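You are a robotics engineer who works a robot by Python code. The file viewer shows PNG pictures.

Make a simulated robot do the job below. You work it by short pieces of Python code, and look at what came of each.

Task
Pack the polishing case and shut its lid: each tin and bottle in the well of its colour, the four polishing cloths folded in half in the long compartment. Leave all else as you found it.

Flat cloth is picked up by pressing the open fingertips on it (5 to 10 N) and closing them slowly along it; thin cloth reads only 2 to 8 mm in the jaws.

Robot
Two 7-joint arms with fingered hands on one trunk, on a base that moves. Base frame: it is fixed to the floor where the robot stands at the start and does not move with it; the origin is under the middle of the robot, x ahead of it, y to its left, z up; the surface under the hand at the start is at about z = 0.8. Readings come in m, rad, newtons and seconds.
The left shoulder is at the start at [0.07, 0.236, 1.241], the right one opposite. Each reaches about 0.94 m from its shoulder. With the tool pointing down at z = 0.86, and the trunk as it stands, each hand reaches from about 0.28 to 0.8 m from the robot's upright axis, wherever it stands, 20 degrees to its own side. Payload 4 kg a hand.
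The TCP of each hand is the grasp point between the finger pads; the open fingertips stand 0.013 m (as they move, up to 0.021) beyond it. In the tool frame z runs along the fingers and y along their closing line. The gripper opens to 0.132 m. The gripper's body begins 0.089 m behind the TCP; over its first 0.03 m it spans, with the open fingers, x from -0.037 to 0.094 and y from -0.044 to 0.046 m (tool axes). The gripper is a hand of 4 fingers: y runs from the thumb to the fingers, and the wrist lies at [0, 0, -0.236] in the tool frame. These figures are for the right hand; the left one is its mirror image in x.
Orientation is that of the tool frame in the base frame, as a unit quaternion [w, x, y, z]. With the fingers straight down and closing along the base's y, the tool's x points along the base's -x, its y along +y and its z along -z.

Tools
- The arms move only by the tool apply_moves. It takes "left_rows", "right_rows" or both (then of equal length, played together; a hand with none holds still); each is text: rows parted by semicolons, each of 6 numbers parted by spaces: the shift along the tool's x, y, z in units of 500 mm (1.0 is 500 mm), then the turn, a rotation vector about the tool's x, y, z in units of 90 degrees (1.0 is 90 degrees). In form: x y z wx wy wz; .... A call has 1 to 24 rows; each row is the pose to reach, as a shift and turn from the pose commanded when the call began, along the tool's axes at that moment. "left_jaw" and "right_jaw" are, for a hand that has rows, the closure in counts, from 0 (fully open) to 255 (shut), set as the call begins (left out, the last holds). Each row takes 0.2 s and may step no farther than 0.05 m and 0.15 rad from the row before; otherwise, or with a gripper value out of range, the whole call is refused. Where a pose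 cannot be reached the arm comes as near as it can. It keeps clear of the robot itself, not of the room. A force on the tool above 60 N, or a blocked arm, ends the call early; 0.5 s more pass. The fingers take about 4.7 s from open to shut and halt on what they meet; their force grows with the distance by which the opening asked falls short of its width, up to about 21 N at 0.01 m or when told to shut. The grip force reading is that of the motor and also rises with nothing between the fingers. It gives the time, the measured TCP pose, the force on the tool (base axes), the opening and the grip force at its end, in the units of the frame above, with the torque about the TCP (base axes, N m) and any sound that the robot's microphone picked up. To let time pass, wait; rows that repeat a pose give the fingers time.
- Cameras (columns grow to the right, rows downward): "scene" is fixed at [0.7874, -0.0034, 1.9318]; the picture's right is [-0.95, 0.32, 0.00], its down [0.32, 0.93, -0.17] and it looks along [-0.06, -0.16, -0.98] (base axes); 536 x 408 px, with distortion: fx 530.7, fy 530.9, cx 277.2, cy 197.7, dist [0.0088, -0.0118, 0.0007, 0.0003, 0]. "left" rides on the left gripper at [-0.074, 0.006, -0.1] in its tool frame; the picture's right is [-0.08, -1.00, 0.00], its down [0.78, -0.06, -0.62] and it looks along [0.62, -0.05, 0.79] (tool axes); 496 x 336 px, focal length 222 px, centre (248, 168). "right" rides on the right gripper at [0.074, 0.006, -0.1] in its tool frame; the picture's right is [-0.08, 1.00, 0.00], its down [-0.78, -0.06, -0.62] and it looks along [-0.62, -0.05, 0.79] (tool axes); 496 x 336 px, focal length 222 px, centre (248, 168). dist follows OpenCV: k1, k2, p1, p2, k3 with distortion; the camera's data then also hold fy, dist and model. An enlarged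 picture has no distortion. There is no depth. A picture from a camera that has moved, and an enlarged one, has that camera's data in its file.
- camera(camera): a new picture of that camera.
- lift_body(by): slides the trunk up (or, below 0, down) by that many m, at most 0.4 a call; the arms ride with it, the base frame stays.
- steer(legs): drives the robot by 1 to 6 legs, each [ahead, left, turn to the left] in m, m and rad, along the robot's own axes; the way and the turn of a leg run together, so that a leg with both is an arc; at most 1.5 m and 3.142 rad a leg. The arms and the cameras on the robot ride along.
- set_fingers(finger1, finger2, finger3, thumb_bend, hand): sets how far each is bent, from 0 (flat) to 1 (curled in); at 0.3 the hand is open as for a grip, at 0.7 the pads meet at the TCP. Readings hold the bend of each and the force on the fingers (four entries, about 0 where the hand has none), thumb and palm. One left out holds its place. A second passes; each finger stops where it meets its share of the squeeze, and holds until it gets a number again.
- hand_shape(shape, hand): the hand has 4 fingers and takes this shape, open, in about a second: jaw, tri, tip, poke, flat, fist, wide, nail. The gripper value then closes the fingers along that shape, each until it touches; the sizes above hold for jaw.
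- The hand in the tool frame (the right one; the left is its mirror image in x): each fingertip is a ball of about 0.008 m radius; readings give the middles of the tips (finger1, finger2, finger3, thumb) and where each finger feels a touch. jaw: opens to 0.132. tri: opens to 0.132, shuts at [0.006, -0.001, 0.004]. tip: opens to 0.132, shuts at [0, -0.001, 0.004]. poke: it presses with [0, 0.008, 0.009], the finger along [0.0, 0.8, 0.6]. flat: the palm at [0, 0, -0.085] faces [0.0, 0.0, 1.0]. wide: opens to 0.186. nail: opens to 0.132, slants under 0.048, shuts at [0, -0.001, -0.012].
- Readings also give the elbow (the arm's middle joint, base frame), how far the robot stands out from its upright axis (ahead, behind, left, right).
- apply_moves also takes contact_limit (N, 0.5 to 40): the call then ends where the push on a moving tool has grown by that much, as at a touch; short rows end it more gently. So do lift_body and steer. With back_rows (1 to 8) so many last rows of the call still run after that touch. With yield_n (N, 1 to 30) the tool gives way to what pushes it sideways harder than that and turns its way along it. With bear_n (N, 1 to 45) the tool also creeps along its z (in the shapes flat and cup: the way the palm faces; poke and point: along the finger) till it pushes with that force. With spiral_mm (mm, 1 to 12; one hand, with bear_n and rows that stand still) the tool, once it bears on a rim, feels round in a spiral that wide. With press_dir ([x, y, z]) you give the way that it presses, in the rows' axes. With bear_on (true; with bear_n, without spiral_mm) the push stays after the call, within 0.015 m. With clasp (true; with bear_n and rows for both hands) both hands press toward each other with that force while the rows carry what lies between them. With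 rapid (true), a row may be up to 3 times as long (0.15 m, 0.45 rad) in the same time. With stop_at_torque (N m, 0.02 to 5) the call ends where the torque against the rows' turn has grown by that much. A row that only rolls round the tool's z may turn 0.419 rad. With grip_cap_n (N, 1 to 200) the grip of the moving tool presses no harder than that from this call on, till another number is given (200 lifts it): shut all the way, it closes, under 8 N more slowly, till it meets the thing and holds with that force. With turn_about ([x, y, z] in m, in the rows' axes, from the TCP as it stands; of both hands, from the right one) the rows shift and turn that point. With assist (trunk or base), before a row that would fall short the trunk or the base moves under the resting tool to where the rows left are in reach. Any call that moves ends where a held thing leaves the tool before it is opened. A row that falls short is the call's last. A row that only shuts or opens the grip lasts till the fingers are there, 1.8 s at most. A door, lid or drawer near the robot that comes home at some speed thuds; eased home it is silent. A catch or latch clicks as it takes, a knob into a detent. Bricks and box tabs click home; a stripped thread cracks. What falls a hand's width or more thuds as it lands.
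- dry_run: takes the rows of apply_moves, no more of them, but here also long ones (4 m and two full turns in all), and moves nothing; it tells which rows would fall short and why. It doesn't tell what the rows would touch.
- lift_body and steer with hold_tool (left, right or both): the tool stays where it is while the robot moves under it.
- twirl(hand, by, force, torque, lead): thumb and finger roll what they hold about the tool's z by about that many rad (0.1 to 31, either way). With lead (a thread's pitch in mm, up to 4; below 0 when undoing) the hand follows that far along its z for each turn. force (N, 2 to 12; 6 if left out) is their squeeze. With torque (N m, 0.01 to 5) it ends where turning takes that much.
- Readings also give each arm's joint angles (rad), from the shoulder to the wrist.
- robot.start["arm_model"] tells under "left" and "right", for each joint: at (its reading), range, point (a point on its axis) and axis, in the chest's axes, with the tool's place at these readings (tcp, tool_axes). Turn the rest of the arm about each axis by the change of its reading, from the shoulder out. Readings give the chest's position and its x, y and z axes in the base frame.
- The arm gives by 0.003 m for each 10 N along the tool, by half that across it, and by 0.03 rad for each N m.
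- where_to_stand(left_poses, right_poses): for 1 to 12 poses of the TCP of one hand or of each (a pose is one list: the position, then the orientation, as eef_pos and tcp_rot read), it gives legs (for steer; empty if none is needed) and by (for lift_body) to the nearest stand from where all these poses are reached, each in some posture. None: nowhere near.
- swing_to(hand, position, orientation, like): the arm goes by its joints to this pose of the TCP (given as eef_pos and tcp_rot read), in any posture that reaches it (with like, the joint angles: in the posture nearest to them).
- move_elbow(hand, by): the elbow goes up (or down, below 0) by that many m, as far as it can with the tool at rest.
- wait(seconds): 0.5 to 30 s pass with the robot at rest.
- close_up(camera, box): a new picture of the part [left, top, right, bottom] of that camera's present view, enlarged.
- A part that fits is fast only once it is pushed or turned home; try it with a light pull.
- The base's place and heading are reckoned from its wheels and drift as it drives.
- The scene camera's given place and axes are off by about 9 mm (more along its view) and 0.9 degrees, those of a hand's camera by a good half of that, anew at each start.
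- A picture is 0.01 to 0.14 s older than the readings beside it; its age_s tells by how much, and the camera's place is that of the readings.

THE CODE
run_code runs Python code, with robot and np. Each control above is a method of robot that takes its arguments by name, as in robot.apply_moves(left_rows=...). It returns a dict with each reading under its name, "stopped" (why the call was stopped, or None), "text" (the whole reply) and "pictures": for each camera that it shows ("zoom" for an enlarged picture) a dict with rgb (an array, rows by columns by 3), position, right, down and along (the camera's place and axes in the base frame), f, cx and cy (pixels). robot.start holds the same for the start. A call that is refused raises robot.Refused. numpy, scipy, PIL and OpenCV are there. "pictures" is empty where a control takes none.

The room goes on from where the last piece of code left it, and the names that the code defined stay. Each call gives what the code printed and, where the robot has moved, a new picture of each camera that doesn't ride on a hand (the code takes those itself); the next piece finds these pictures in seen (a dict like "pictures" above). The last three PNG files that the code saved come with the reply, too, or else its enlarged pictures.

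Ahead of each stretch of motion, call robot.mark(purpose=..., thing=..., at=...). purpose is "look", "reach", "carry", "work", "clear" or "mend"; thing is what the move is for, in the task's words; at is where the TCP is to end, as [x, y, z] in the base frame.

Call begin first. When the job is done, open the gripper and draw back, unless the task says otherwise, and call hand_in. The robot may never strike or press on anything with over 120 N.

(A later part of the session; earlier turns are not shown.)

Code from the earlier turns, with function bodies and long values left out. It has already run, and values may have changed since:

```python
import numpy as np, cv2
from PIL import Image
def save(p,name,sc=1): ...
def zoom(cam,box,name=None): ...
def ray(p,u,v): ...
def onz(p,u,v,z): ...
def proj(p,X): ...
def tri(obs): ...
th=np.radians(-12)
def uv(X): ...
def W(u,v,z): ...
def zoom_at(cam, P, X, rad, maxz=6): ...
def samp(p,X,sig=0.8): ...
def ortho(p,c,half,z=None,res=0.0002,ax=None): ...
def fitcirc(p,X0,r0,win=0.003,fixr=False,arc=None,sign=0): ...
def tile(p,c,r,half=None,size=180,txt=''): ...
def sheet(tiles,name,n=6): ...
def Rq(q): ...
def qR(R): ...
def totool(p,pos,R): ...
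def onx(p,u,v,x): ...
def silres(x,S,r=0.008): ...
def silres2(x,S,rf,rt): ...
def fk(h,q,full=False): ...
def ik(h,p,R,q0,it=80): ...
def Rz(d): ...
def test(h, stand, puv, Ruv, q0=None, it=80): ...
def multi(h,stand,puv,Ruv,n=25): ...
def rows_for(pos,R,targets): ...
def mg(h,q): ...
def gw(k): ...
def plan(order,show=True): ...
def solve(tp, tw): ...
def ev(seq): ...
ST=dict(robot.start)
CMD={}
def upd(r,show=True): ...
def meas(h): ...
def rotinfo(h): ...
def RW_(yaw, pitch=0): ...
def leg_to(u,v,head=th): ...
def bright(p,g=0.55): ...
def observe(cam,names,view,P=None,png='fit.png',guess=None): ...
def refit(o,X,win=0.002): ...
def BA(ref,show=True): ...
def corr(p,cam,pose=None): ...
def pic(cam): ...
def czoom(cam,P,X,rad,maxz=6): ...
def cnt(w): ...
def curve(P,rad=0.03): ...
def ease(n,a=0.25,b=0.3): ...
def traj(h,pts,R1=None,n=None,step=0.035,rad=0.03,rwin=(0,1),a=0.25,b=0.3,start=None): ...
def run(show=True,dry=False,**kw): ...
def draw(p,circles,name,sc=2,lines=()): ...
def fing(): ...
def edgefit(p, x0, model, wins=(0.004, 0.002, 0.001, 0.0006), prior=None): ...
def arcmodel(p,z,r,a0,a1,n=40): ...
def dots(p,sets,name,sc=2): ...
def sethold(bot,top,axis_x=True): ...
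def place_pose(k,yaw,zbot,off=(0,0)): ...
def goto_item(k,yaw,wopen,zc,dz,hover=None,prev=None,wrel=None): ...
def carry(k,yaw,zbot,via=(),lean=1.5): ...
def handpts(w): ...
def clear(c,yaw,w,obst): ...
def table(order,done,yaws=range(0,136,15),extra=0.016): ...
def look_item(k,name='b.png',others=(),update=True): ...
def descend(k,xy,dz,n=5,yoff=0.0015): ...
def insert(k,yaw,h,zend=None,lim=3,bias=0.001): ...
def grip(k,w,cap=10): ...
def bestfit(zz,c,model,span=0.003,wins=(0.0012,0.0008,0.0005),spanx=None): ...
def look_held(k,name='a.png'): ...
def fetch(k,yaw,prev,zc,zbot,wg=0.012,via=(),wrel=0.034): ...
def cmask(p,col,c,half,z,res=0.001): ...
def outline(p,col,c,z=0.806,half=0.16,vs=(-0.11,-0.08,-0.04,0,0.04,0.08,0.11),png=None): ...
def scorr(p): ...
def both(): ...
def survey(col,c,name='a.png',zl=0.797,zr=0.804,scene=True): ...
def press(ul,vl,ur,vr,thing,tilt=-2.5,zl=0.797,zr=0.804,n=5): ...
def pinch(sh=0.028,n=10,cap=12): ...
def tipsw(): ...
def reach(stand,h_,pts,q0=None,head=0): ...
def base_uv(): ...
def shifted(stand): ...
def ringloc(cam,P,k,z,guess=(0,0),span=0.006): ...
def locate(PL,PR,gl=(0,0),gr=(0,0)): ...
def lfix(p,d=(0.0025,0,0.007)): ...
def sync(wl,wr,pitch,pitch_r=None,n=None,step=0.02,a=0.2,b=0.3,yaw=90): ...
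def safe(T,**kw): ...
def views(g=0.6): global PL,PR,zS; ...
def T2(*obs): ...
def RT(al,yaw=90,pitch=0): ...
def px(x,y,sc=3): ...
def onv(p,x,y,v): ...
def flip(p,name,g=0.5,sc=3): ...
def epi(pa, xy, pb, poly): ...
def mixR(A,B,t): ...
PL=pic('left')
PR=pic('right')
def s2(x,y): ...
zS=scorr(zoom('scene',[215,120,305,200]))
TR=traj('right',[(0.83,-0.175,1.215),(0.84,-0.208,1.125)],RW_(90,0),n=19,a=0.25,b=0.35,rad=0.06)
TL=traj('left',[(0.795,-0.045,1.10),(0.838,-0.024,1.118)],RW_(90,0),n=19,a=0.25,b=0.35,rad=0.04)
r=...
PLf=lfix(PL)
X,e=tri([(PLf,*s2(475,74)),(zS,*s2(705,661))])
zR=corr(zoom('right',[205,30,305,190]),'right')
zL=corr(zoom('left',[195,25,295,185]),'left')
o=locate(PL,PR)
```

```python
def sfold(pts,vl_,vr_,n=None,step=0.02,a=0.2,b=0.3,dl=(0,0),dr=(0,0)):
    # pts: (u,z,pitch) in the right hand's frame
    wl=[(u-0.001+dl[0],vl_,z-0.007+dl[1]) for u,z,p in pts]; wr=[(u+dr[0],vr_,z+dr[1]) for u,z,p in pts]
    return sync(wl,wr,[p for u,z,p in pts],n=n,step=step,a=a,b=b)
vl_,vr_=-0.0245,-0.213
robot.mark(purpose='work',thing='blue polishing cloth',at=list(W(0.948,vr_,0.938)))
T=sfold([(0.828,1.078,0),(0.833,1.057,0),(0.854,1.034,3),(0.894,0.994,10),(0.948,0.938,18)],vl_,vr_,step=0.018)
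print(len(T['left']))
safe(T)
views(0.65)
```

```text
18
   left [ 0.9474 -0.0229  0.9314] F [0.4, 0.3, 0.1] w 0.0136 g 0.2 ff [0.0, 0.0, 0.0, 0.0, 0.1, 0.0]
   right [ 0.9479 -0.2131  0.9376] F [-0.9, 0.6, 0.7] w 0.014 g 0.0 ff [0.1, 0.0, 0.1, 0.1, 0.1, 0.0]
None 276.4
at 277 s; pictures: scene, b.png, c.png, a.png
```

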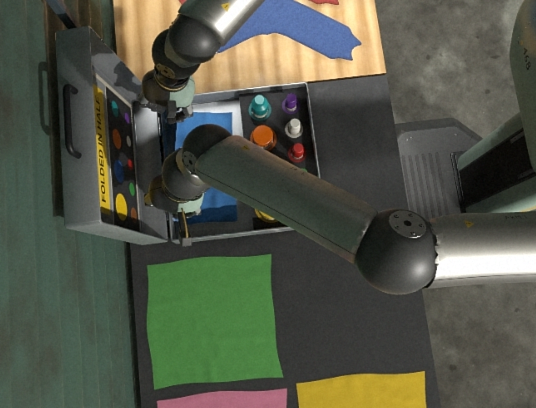

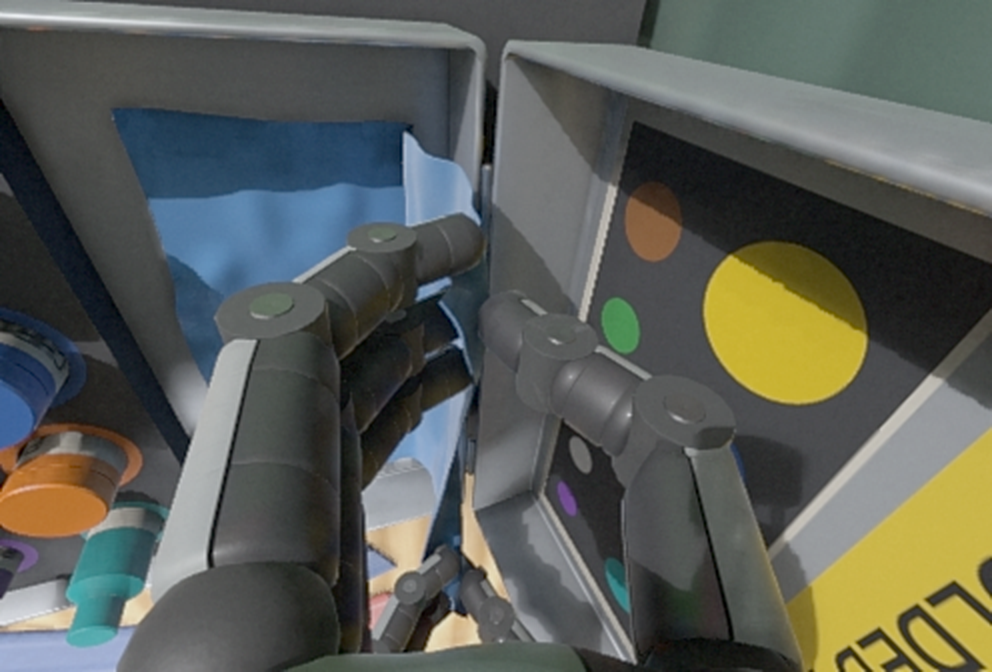

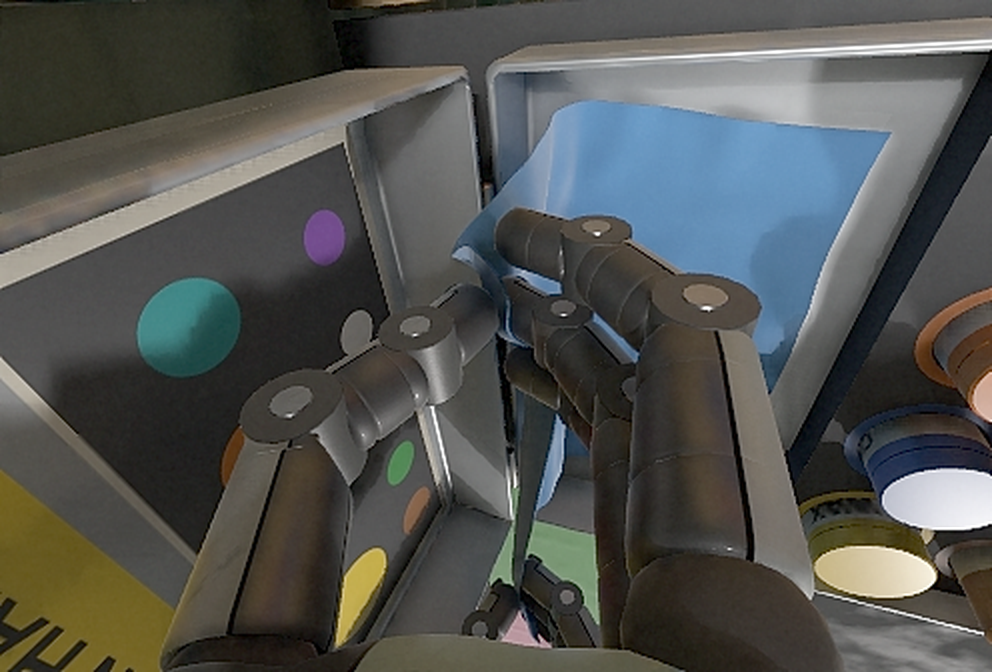

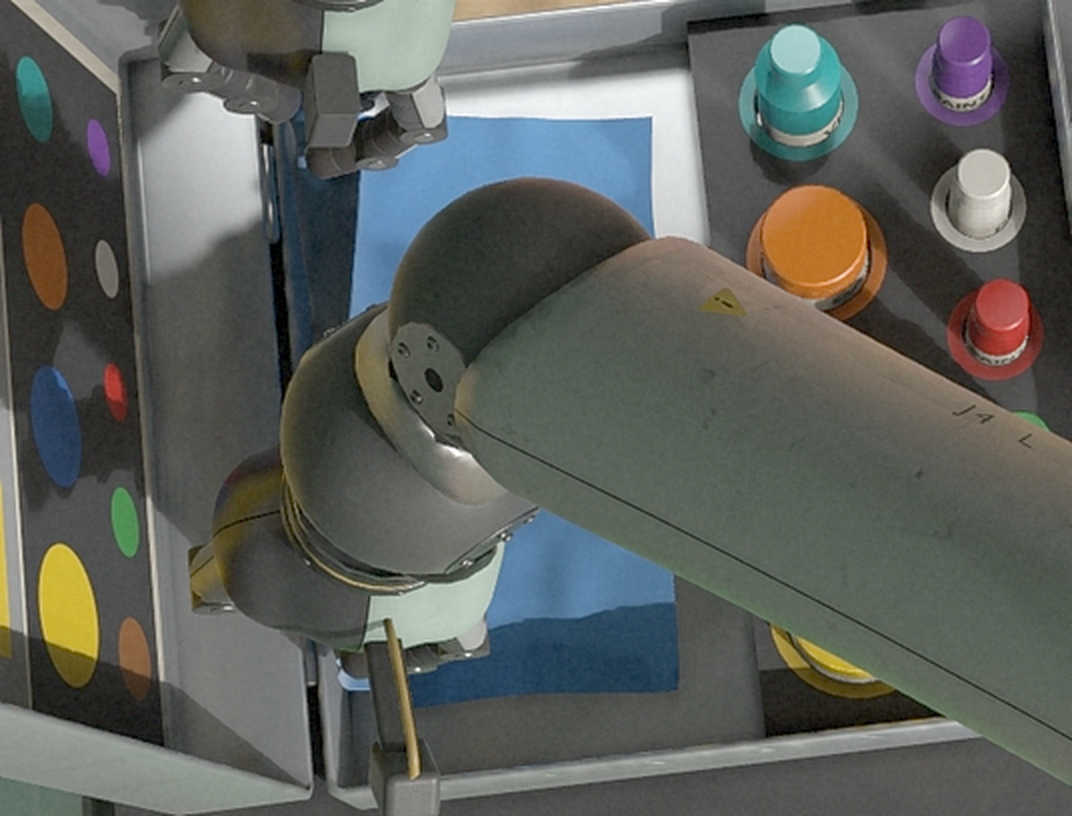

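```python
PLf=lfix(PL)
print('right corner',uv(onz(PR,*s2(891,132),0.811)),uv(onz(zS,*s2(651,117),0.811)))
print('left corner',uv(onz(PLf,*s2(111,107),0.811)),uv(onz(zS,*s2(678,690),0.811)))
print('hem mid',uv(onz(PR,*s2(800,340),0.811)),uv(onz(PLf,*s2(180,330),0.811)))
print('bend',uv(onz(PR,*s2(590,100),0.815)),uv(onz(PLf,*s2(410,123),0.815)))
X,e=tri([(PLf,*s2(111,107)),(zS,*s2(678,690))]); print(uv(X),e)
X,e=tri([(PR,*s2(891,132)),(zS,*s2(651,117))]); print(uv(X),e)
```

```text
right corner [ 0.8174 -0.234   0.811 ] [ 0.8201 -0.2352  0.811 ]
left corner [0.8319 0.0077 0.811 ] [0.8338 0.0072 0.811 ]
hem mid [ 0.8182 -0.1308  0.811 ] [ 0.8215 -0.098   0.811 ]
bend [ 0.9339 -0.2487  0.815 ] [0.9448 0.0033 0.815 ]
[0.8335 0.0082 0.8154] [0.0004, 0.0004]
[ 0.8193 -0.2345  0.8145] [0.0007, 0.0007]
at 277 s; pictures: none, as the robot has not moved
```

```python
robot.mark(purpose='work',thing='blue polishing cloth',at=list(W(0.843,vr_,0.84)))
T=sfold([(0.92,0.919,13),(0.884,0.887,6),(0.856,0.857,0),(0.843,0.84,0)],vl_,vr_,step=0.017,dl=(0.005,0))
print(len(T['left']))
safe(T)
views(0.65)
```

```text
12
   left [ 0.8473 -0.0232  0.8328] F [0.3, 0.1, -0.1] w 0.0135 g 0.2 ff [0.0, 0.0, 0.0, 0.0, 0.1, 0.0]
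   right [ 0.8432 -0.2128  0.8397] F [-0.8, 0.5, 0.8] w 0.014 g 0.1 ff [0.0, 0.1, 0.0, 0.0, 0.1, 0.0]
None 279.6
at 280 s; pictures: scene, b.png, c.png, a.png
```

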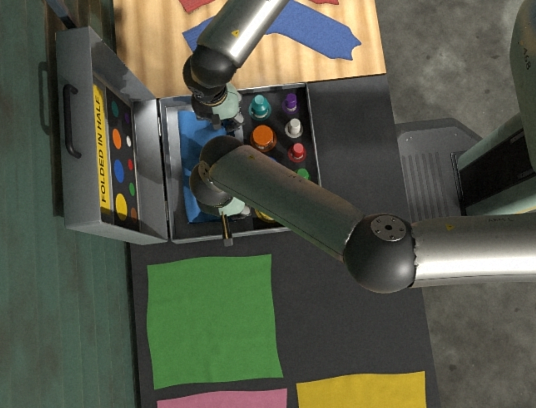

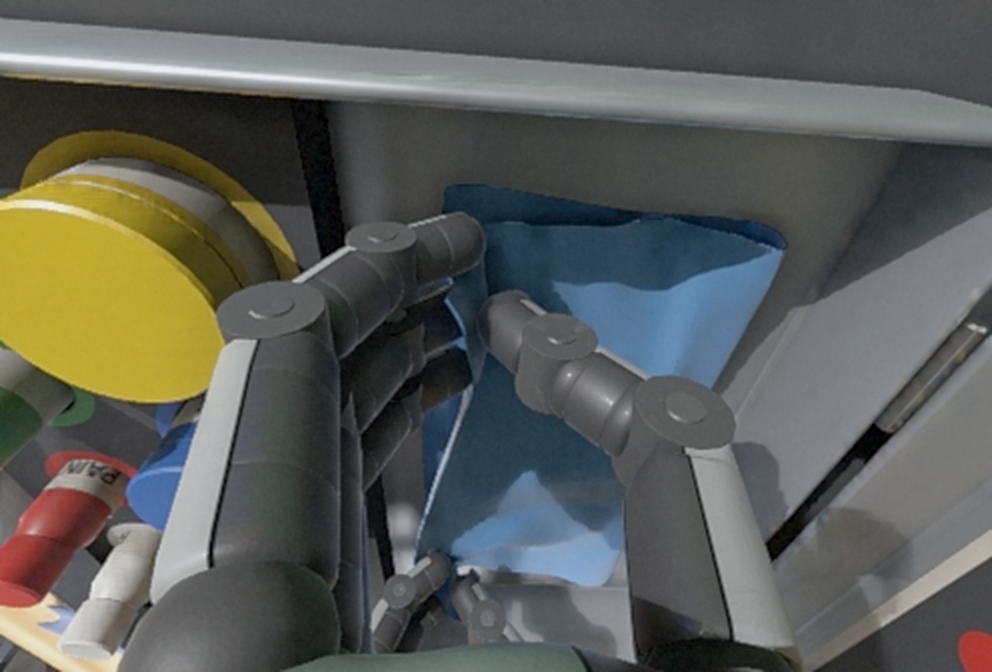

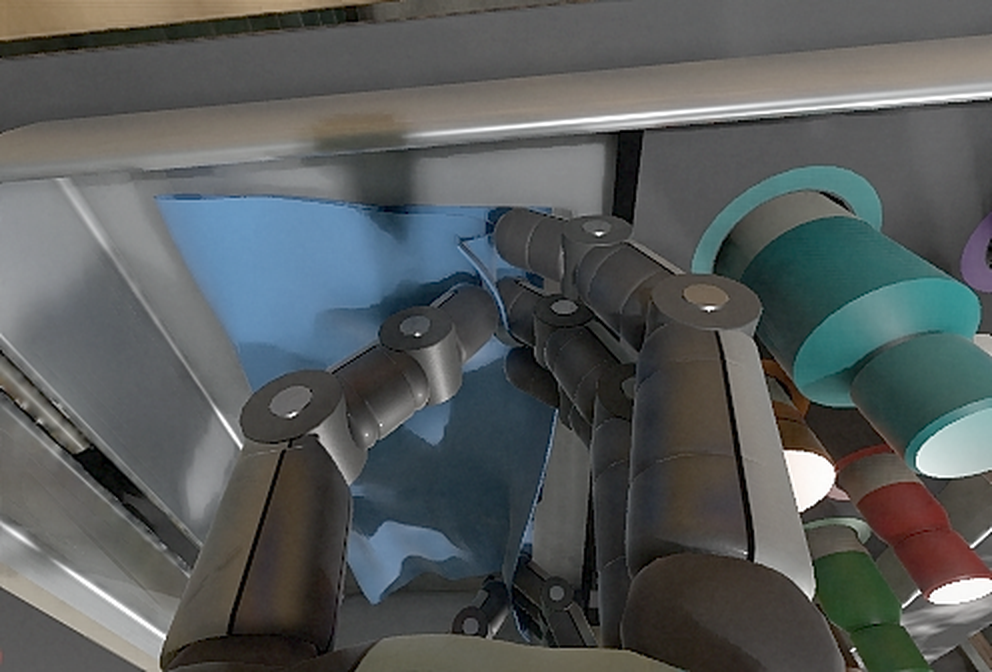

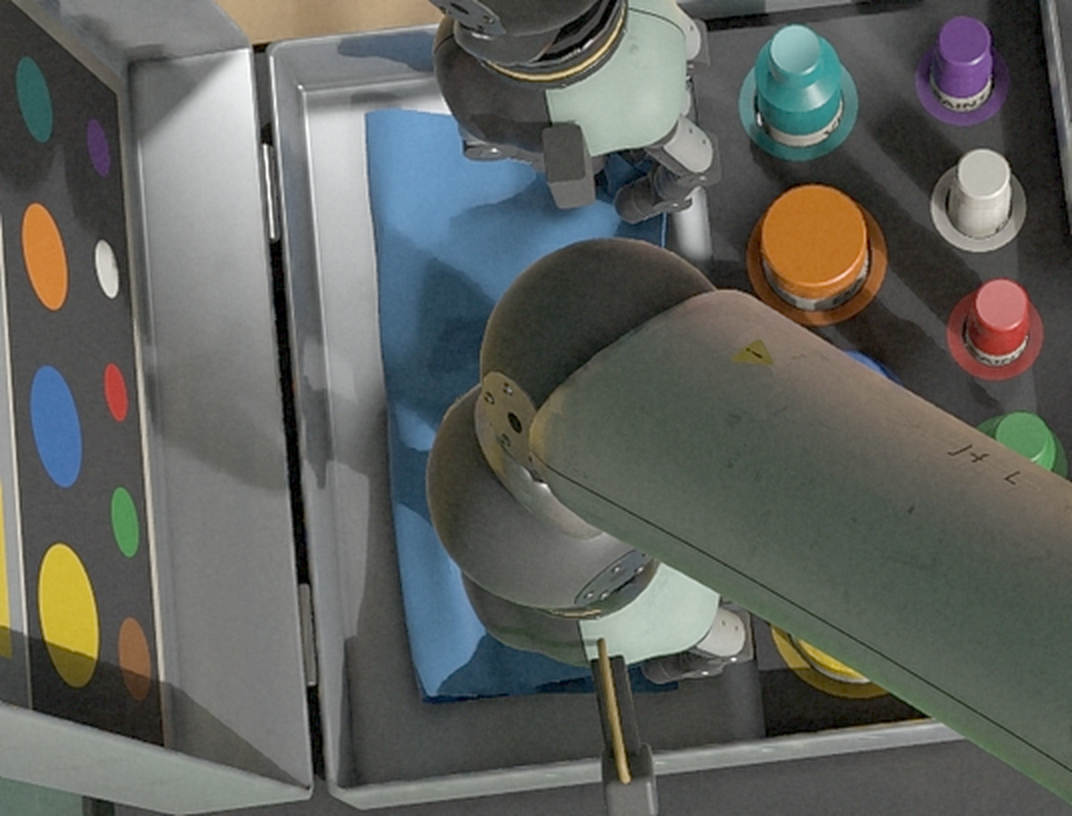

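```python
robot.mark(purpose='clear',thing='blue polishing cloth',at=list(W(0.83,vr_,0.95)))
TL=[CMD['left']]*2+traj('left',[(0.846,vl_,0.87),(0.83,vl_,0.943)],n=7,a=0.4,b=0.3)
TR=[CMD['right']]*2+traj('right',[(0.842,vr_,0.877),(0.83,vr_,0.95)],n=7,a=0.4,b=0.3)
safe(dict(left=TL,right=TR),left_jaw=cnt(0.045),right_jaw=cnt(0.045))
views(0.65)
```

```text
left [ 0.8301 -0.0229  0.9427] F [0.2, 0.1, -0.3] w 0.0442 g 0.0 ff [0.0, 0.0, 0.0, 0.1, 0.0, 0.0]
   right [ 0.8295 -0.2128  0.9498] F [-1.0, 0.3, 0.6] w 0.0451 g 0.0 ff [0.0, 0.0, 0.0, 0.0, 0.0, 0.1]
None 282.6
at 283 s; pictures: scene, b.png, c.png, a.png
```

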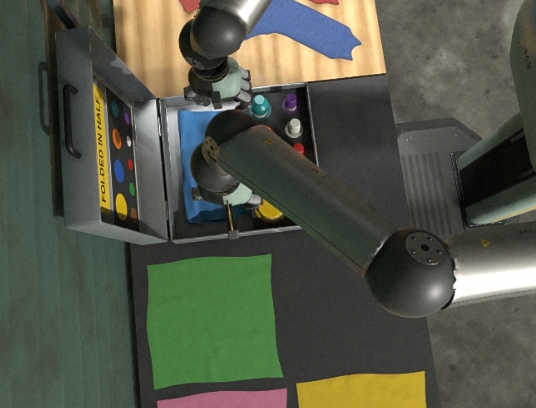

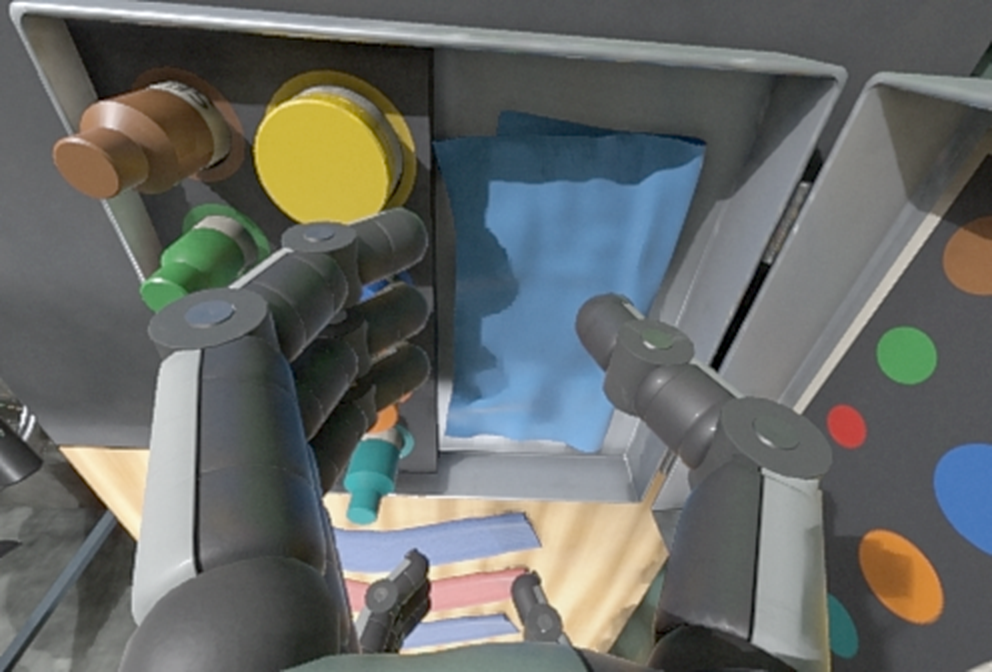

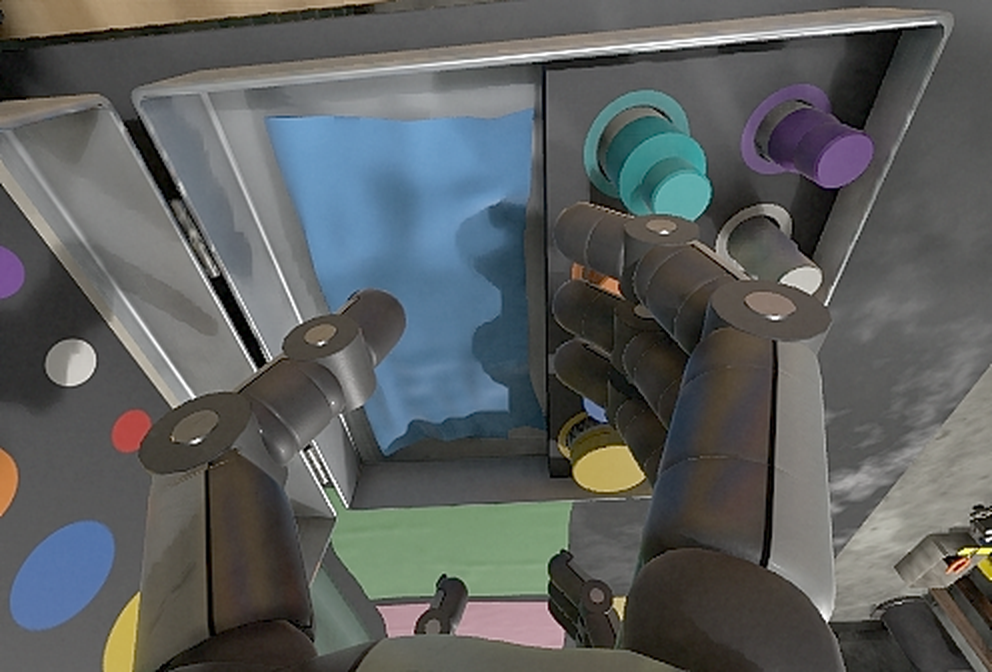

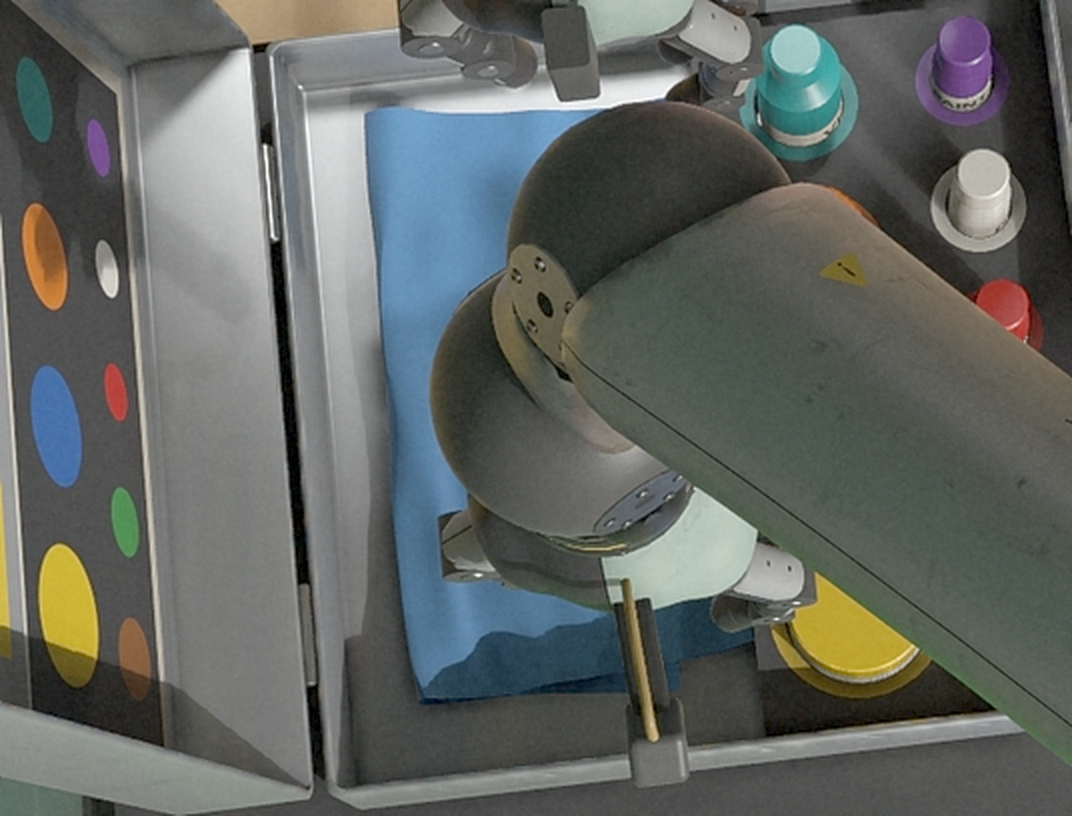

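```python
PLf=lfix(PL)
for nm,p,xy in(('top-left',PLf,(435,141)),('bot-left',PLf,(502,112)),('fold-left',PLf,(706,145)),('hem l2',PLf,(455,250)),('top-right',PR,(534,107)),('fold-right',PR,(267,117)),('hem r2',PR,(526,250))):
    print(nm,uv(onz(p,*s2(*xy),0.814)))
im=np.hstack([ortho(bright(PLf,0.6),W(0.88,-0.115,0.813),(0.1,0.16),res=0.0005),ortho(bright(PR,0.7),W(0.88,-0.115,0.813),(0.1,0.16),res=0.0005)])
Image.fromarray(im).save('a.png')
zR=corr(zoom('right',[120,40,290,130]),'right'); save(bright(zR,0.8),'c.png',2)
zL=corr(zoom('left',[205,40,365,130]),'left'); save(bright(zL,0.55),'b.png',2)
```

```text
top-left [ 0.7988 -0.0081  0.814 ]
bot-left [0.8317 0.0077 0.814 ]
fold-left [ 0.9372 -0.0001  0.814 ]
hem l2 [ 0.81   -0.0684  0.814 ]
top-right [ 0.8027 -0.2427  0.814 ]
fold-right [ 0.9351 -0.2484  0.814 ]
hem r2 [ 0.8095 -0.1661  0.814 ]
at 283 s; pictures: a.png, c.png, b.png
```

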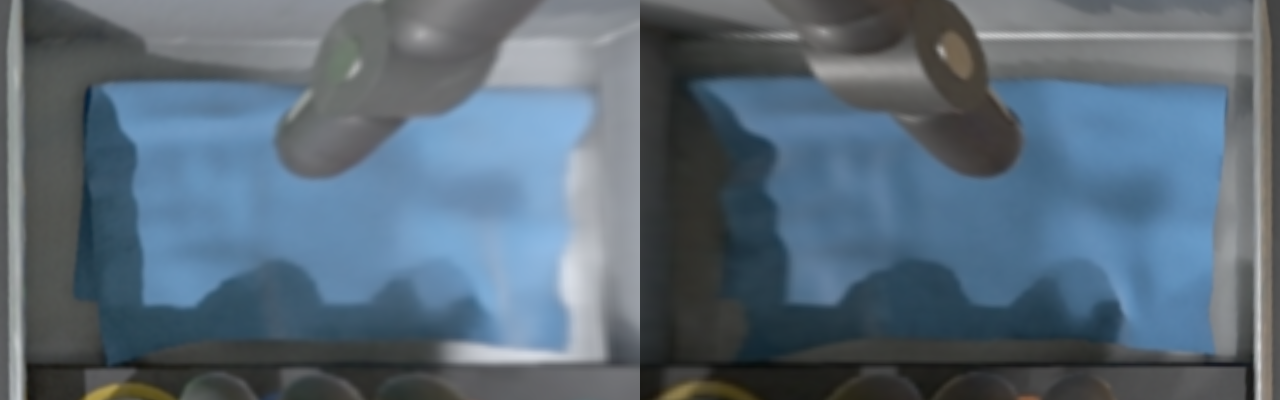

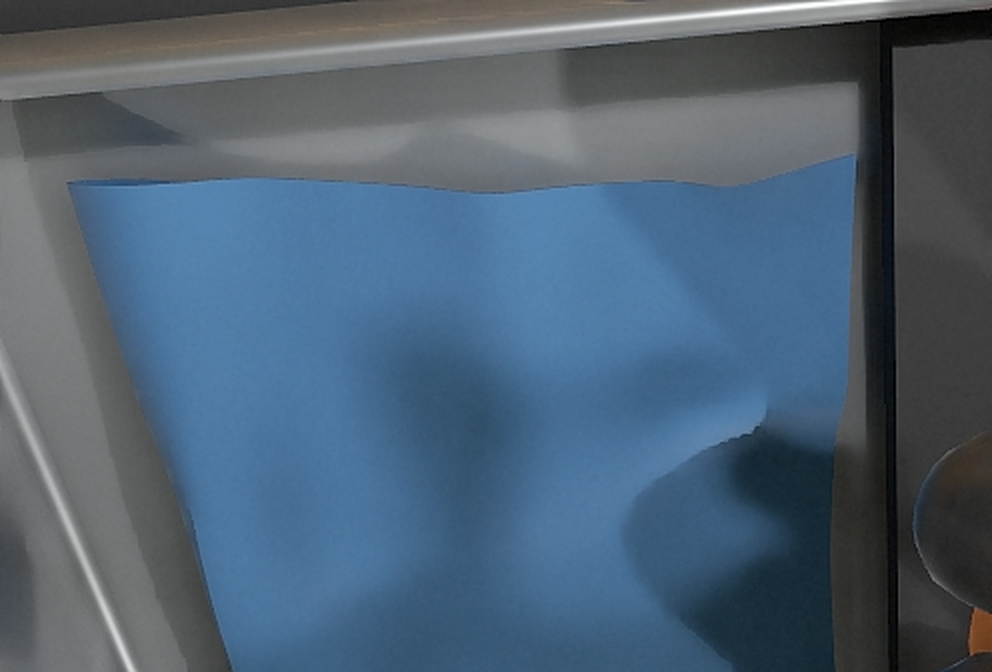

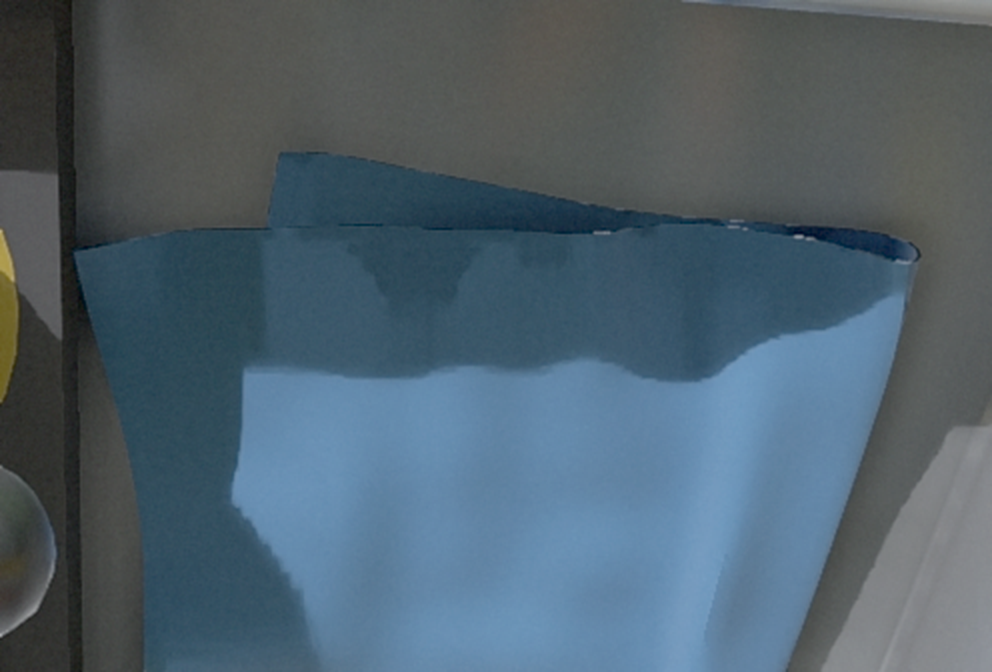

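```python
p=scorr(zoom('scene',[135,240,300,400])); im=outline(p,'green',(0.905,0.2025),vs=(-0.118,-0.11,-0.09,-0.07,-0.04,0,0.04,0.07,0.09,0.11,0.118),png='a.png')
print(ST['left_fingertips'],ST['right_fingertips'],base_uv(),ST['robot x, y, heading'],th)
```

```text
v=0.084 u 0.7700..1.0330 mid 0.9015 len 0.263
  v=0.092 u 0.7700..1.0330 mid 0.9015 len 0.263
  v=0.112 u 0.7730..1.0330 mid 0.9030 len 0.260
  v=0.132 u 0.7760..1.0340 mid 0.9050 len 0.258
  v=0.162 u 0.7770..1.0390 mid 0.9080 len 0.262
  v=0.202 u 0.7770..1.0430 mid 0.9100 len 0.266
  v=0.242 u 0.7790..1.0410 mid 0.9100 len 0.262
  v=0.272 u 0.7800..1.0380 mid 0.9090 len 0.258
  v=0.292 u 0.7790..1.0370 mid 0.9080 len 0.258
  v=0.312 u 0.7770..1.0370 mid 0.9070 len 0.260
  v=0.321 u 0.7750..1.0370 mid 0.9060 len 0.262
  u=0.825 v 0.0835..0.3315 mid 0.2075
  u=0.905 v 0.0745..0.3305 mid 0.2025
  u=0.985 v 0.0775..0.3245 mid 0.2010
[[-0.0221, 0.03, 0.0049], [-0.0007, 0.0297, 0.0048], [0.0228, 0.0303, 0.0045], [0.0003, -0.0321, 0.0043]] [[0.0227, 0.0298, 0.0048], [0.0008, 0.03, 0.0057], [-0.022, 0.0297, 0.0048], [-0.0002, -0.0322, 0.0037]] [ 0.2009 -0.0888] [0.1781, -0.1286, -0.205] -0.20943951023931956
at 283 s; pictures: a.png
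```

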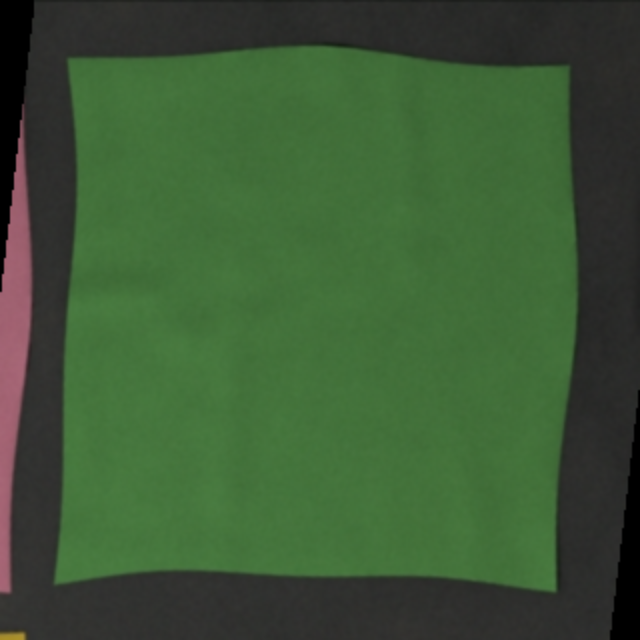

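```python
robot.mark(purpose='reach',thing='green polishing cloth',at=list(W(0.80,0.118,0.82)))
lg=leg_to(0.201,0.237); print(lg)
r=upd(robot.steer(legs=[lg]),False); print(r['stopped'],r['clock'],base_uv()); both()
for h_ in('left','right'): CMD[h_]=meas(h_)
PL=pic('left'); PR=pic('right')
print('left'); a=outline(PL,'green',(0.86,0.2075),z=0.797,half=0.16,vs=(0.06,0.07,0.09,0.11,0.118))
print('right'); b=outline(PR,'green',(0.86,0.2075),z=0.804,half=0.16,vs=(-0.118,-0.11,-0.09,-0.07,-0.06))
Image.fromarray(cv2.resize(np.hstack([bright(dict(rgb=i_),0.6)['rgb'] for i_ in(a,b)]),None,fx=2,fy=2)).save('a.png')
```

```text
[0.0007775777829800937, 0.32576005337035874, -0.004439510239319572]
None 284.9 [0.205  0.2353]
   left [0.8301 0.2972 0.9428] F [0.1, -0.2, -0.2] w 0.0442 g 0.1 ff [0.1, 0.0, 0.1, 0.0, 0.1, 0.0]
   right [0.8299 0.1073 0.9495] F [-1.1, 0.3, 0.6] w 0.0451 g 0.0 ff [0.0, 0.0, 0.0, 0.0, 0.1, 0.1]
left
  v=0.267 u 0.7830..1.0200 mid 0.9015 len 0.237
  v=0.277 u 0.7740..1.0200 mid 0.8970 len 0.246
  v=0.297 u 0.7730..1.0200 mid 0.8965 len 0.247
  v=0.317 u 0.7700..1.0200 mid 0.8950 len 0.250
  v=0.325 u 0.7690..1.0200 mid 0.8945 len 0.251
  u=0.780 v 0.0835..0.3335 mid 0.2085
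  u=0.860 v 0.0805..0.3305 mid 0.2055
  u=0.940 v 0.0775..0.3255 mid 0.2015
right
  v=0.089 u 0.7670..1.0200 mid 0.8935 len 0.253
  v=0.097 u 0.7690..1.0200 mid 0.8945 len 0.251
  v=0.117 u 0.7720..1.0200 mid 0.8960 len 0.248
  v=0.137 u 0.7880..1.0200 mid 0.9040 len 0.232
  v=0.147 u 0.7920..1.0200 mid 0.9060 len 0.228
  u=0.780 v 0.0835..0.3335 mid 0.2085
  u=0.860 v 0.0785..0.3295 mid 0.2040
  u=0.940 v 0.0735..0.3265 mid 0.2000
at 285 s; pictures: scene, a.png
```

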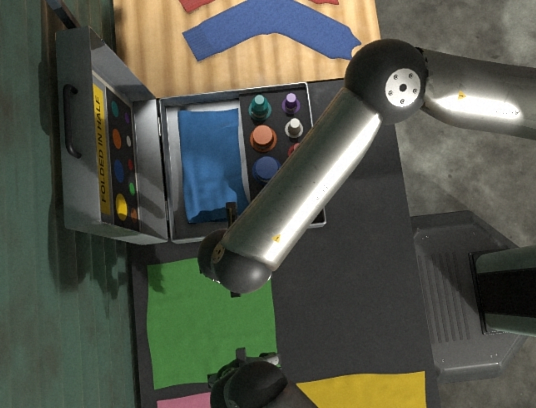

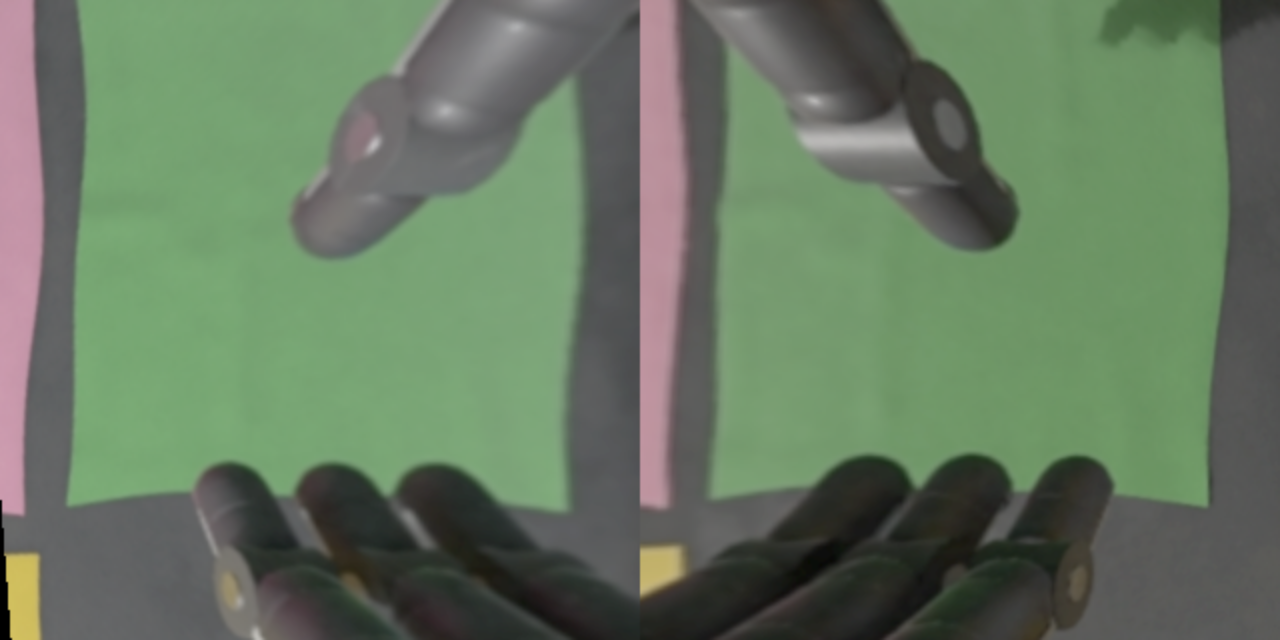

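```python
def hem_press(ul,vl,ur,vr,thing,tilt=-1.5,w=0.04,n=7,F=5):
    # ul, ur: the hem's u at each hand, each in its own frame
    off=0.006+w/2+0.0075
    robot.mark(purpose='reach',thing=thing,at=list(W(ur+off,vr,0.8185)))
    T=dict(left=traj('left',[(ul+off,vl,0.845),(ul+off,vl,0.8140)],RW_(90,tilt),n=n,rad=0.02),right=traj('right',[(ur+off,vr,0.852),(ur+off,vr,0.8212)],RW_(90,tilt),n=n,rad=0.02))
    r=safe(T,left_jaw=cnt(w),right_jaw=cnt(w)); t0={h_:np.array(r[h_+'_torque']) for h_ in T}; f0={h_:np.array(r[h_+'_ft_force']) for h_ in T}
    robot.mark(purpose='work',thing=thing,at=list(W(ur+off-w/2,vr,0.8185)))
    r=run(left=[CMD['left']]*3,right=[CMD['right']]*3,bear_n=F,show=False); both()
    for h_ in T: print(h_,'dF',uv(np.array(r[h_+'_ft_force'])-f0[h_]),'dT',uv(np.array(r[h_+'_torque'])-t0[h_]),r[h_+'_fingertips'])
    tipsw()
hem_press(0.773,0.298,0.772,0.118,'green polishing cloth')
PL=pic('left'); PR=pic('right'); save(bright(PL,0.8),'b.png',2); save(bright(PR,0.6),'c.png',2)
```

```text
left [0.8057 0.3006 0.8135] F [0.4, 0.3, -0.1] w 0.0399 g 0.0 ff [0.1, 0.0, 0.0, 0.1, 0.1, 0.0]
   right [0.806  0.1203 0.8217] F [-0.9, 0.3, 0.8] w 0.039 g 0.1 ff [0.0, 0.1, 0.0, 0.0, 0.0, 0.0]
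None 287.0
   left [0.8067 0.3005 0.8111] F [-0.2, -0.3, 6.2] w 0.0396 g 0.0 ff [0.0, 0.0, 0.0, 0.0, 0.0, 0.0]
   right [0.8065 0.12   0.8192] F [-0.6, 0.6, 3.1] w 0.0406 g 0.0 ff [0.0, 0.1, 0.0, 0.0, 2.3, 0.0]
left dF [-0.4621 -0.7116  6.3   ] dT [ 0.0179 -0.1802  0.    ] [[-0.0221, 0.0275, 0.0047], [-0.0009, 0.028, 0.0053], [0.0226, 0.0286, 0.0048], [-0.0001, -0.0294, 0.0027]]
right dF [0.2311 0.3558 2.3   ] dT [-0.0029 -0.0824  0.    ] [[0.0231, 0.0278, 0.0042], [-0.0004, 0.0276, 0.0049], [-0.0235, 0.0279, 0.005], [-0.0001, -0.0289, 0.0027]]
left finger2 [0.7785 0.3014 0.8064] thumb [0.836  0.3005 0.8078]
right finger2 [0.7788 0.1205 0.8148] thumb [0.8353 0.1201 0.816 ]
at 288 s; pictures: scene, b.png, c.png
```

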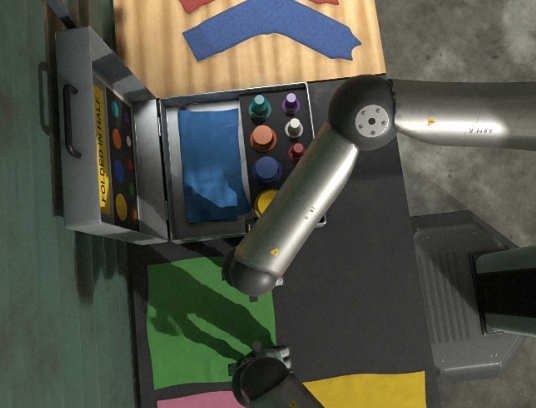

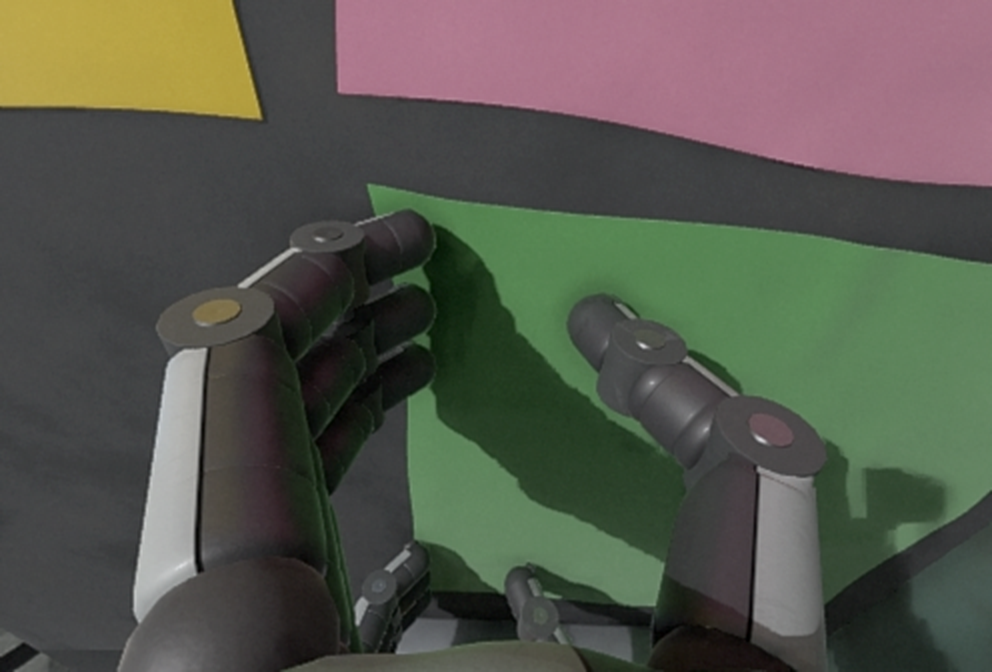

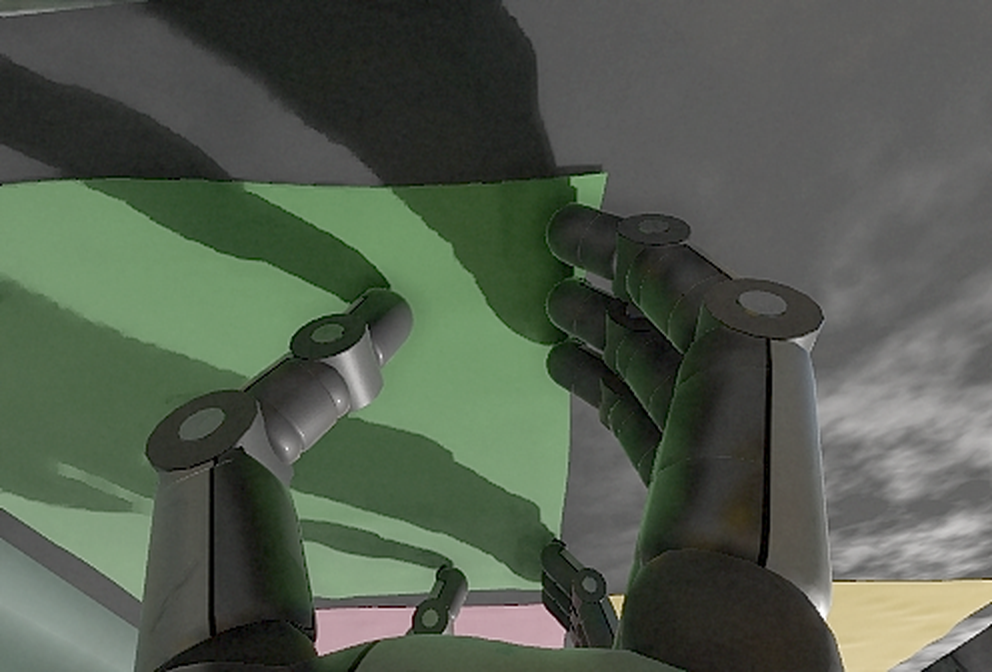

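```python
T=dict(left=traj('left',[uv(CMD['left'][0])],RW_(90,1.5),n=2),right=traj('right',[uv(CMD['right'][0])],RW_(90,1.5),n=2))
tb={h_:np.array(ST[h_+'_torque']) for h_ in T}
r=run(left=T['left']+[T['left'][-1]]*2,right=T['right']+[T['right'][-1]]*2,bear_n=5,show=False); both()
for h_ in T: print(h_,'dT from before',uv(np.array(r[h_+'_torque'])-tb[h_]),r[h_+'_fingertips'])
tipsw()
```

```text
left [0.8054 0.3001 0.8118] F [-0.3, -0.1, 4.1] w 0.0395 g 0.0 ff [0.1, 0.0, 0.1, 0.0, 0.1, 0.1]
   right [0.8053 0.1202 0.8197] F [-1.4, -0.2, 6.7] w 0.0388 g 0.1 ff [0.0, 0.0, 0.0, 0.0, 0.0, 0.0]
left dT from before [0.0716 0.2401 0.02  ] [[-0.0221, 0.0275, 0.0047], [-0.0009, 0.028, 0.0053], [0.0226, 0.0286, 0.0048], [0.0002, -0.0301, 0.0038]]
right dT from before [-0.0066  0.2235  0.    ] [[0.0231, 0.0278, 0.0042], [-0.0004, 0.0276, 0.0049], [-0.0223, 0.0274, 0.0053], [0.0006, -0.0301, 0.0035]]
left finger2 [0.7775 0.301  0.8059] thumb [0.8356 0.2999 0.8086]
right finger2 [0.7778 0.1206 0.8141] thumb [0.8355 0.1195 0.8169]
at 289 s; pictures: scene
```

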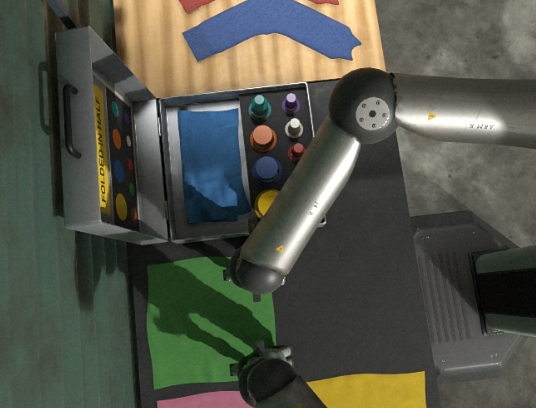

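```python
def hem_close(sh=0.017,w=0.005,n=6,p0=0.0,p1=-1.5,F=6):
    T={}
    for h_ in('left','right'):
        c=uv(CMD[h_][0]); T[h_]=[(W(c[0]-sh*min(1,(i+1)/n),c[1],c[2]-0.0008*min(1,(i+1)/n)),RW_(90,p0+(p1-p0)*min(1,i/(n-1)))) for i in range(n+1)]
    r=run(**T,bear_n=F,left_jaw=cnt(w),right_jaw=cnt(w),grip_cap_n=200,show=False); both(); print(r['stopped'],r['clock'])
    for h_ in T: print(h_,r[h_+'_fingertips'],r[h_+'_bend'],uv(r[h_+'_torque']))
    tipsw()
def closeups():
    zL=corr(zoom('left',[165,75,325,215]),'left'); save(bright(zL,0.65),'b.png',2)
    zR=corr(zoom('right',[165,75,325,215]),'right'); save(bright(zR,0.55),'c.png',2)
hem_close(); closeups()
```

```text
left [0.7902 0.3008 0.8095] F [2.6, 0.4, 6.5] w 0.0057 g 3.7 ff [0.0, 0.0, 0.0, 0.1, 0.0, 0.0]
   right [0.7896 0.1202 0.8176] F [-1.1, -0.4, 7.4] w 0.0059 g 5.1 ff [0.0, 0.1, 0.1, 0.0, 0.0, 0.0]
None 291.3
left [[-0.0232, 0.0063, 0.0034], [-0.0002, 0.0091, 0.0034], [0.0226, 0.0061, 0.0033], [-0.0002, -0.0035, -0.0012]] [0.71, 0.7, 0.71, 0.72] [-0.0676  0.0776 -0.01  ]
right [[0.0233, 0.0054, 0.0026], [-0.0004, 0.0105, 0.0046], [-0.024, 0.0054, 0.0031], [-0.0003, -0.0065, 0.0007]] [0.71, 0.69, 0.71, 0.72] [-0.0023 -0.1334  0.02  ]
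left finger2 [0.7811 0.3009 0.8063] thumb [0.7938 0.301  0.8106]
right finger2 [0.779  0.1206 0.8132] thumb [0.796  0.1205 0.8167]
at 292 s; pictures: scene, b.png, c.png
```

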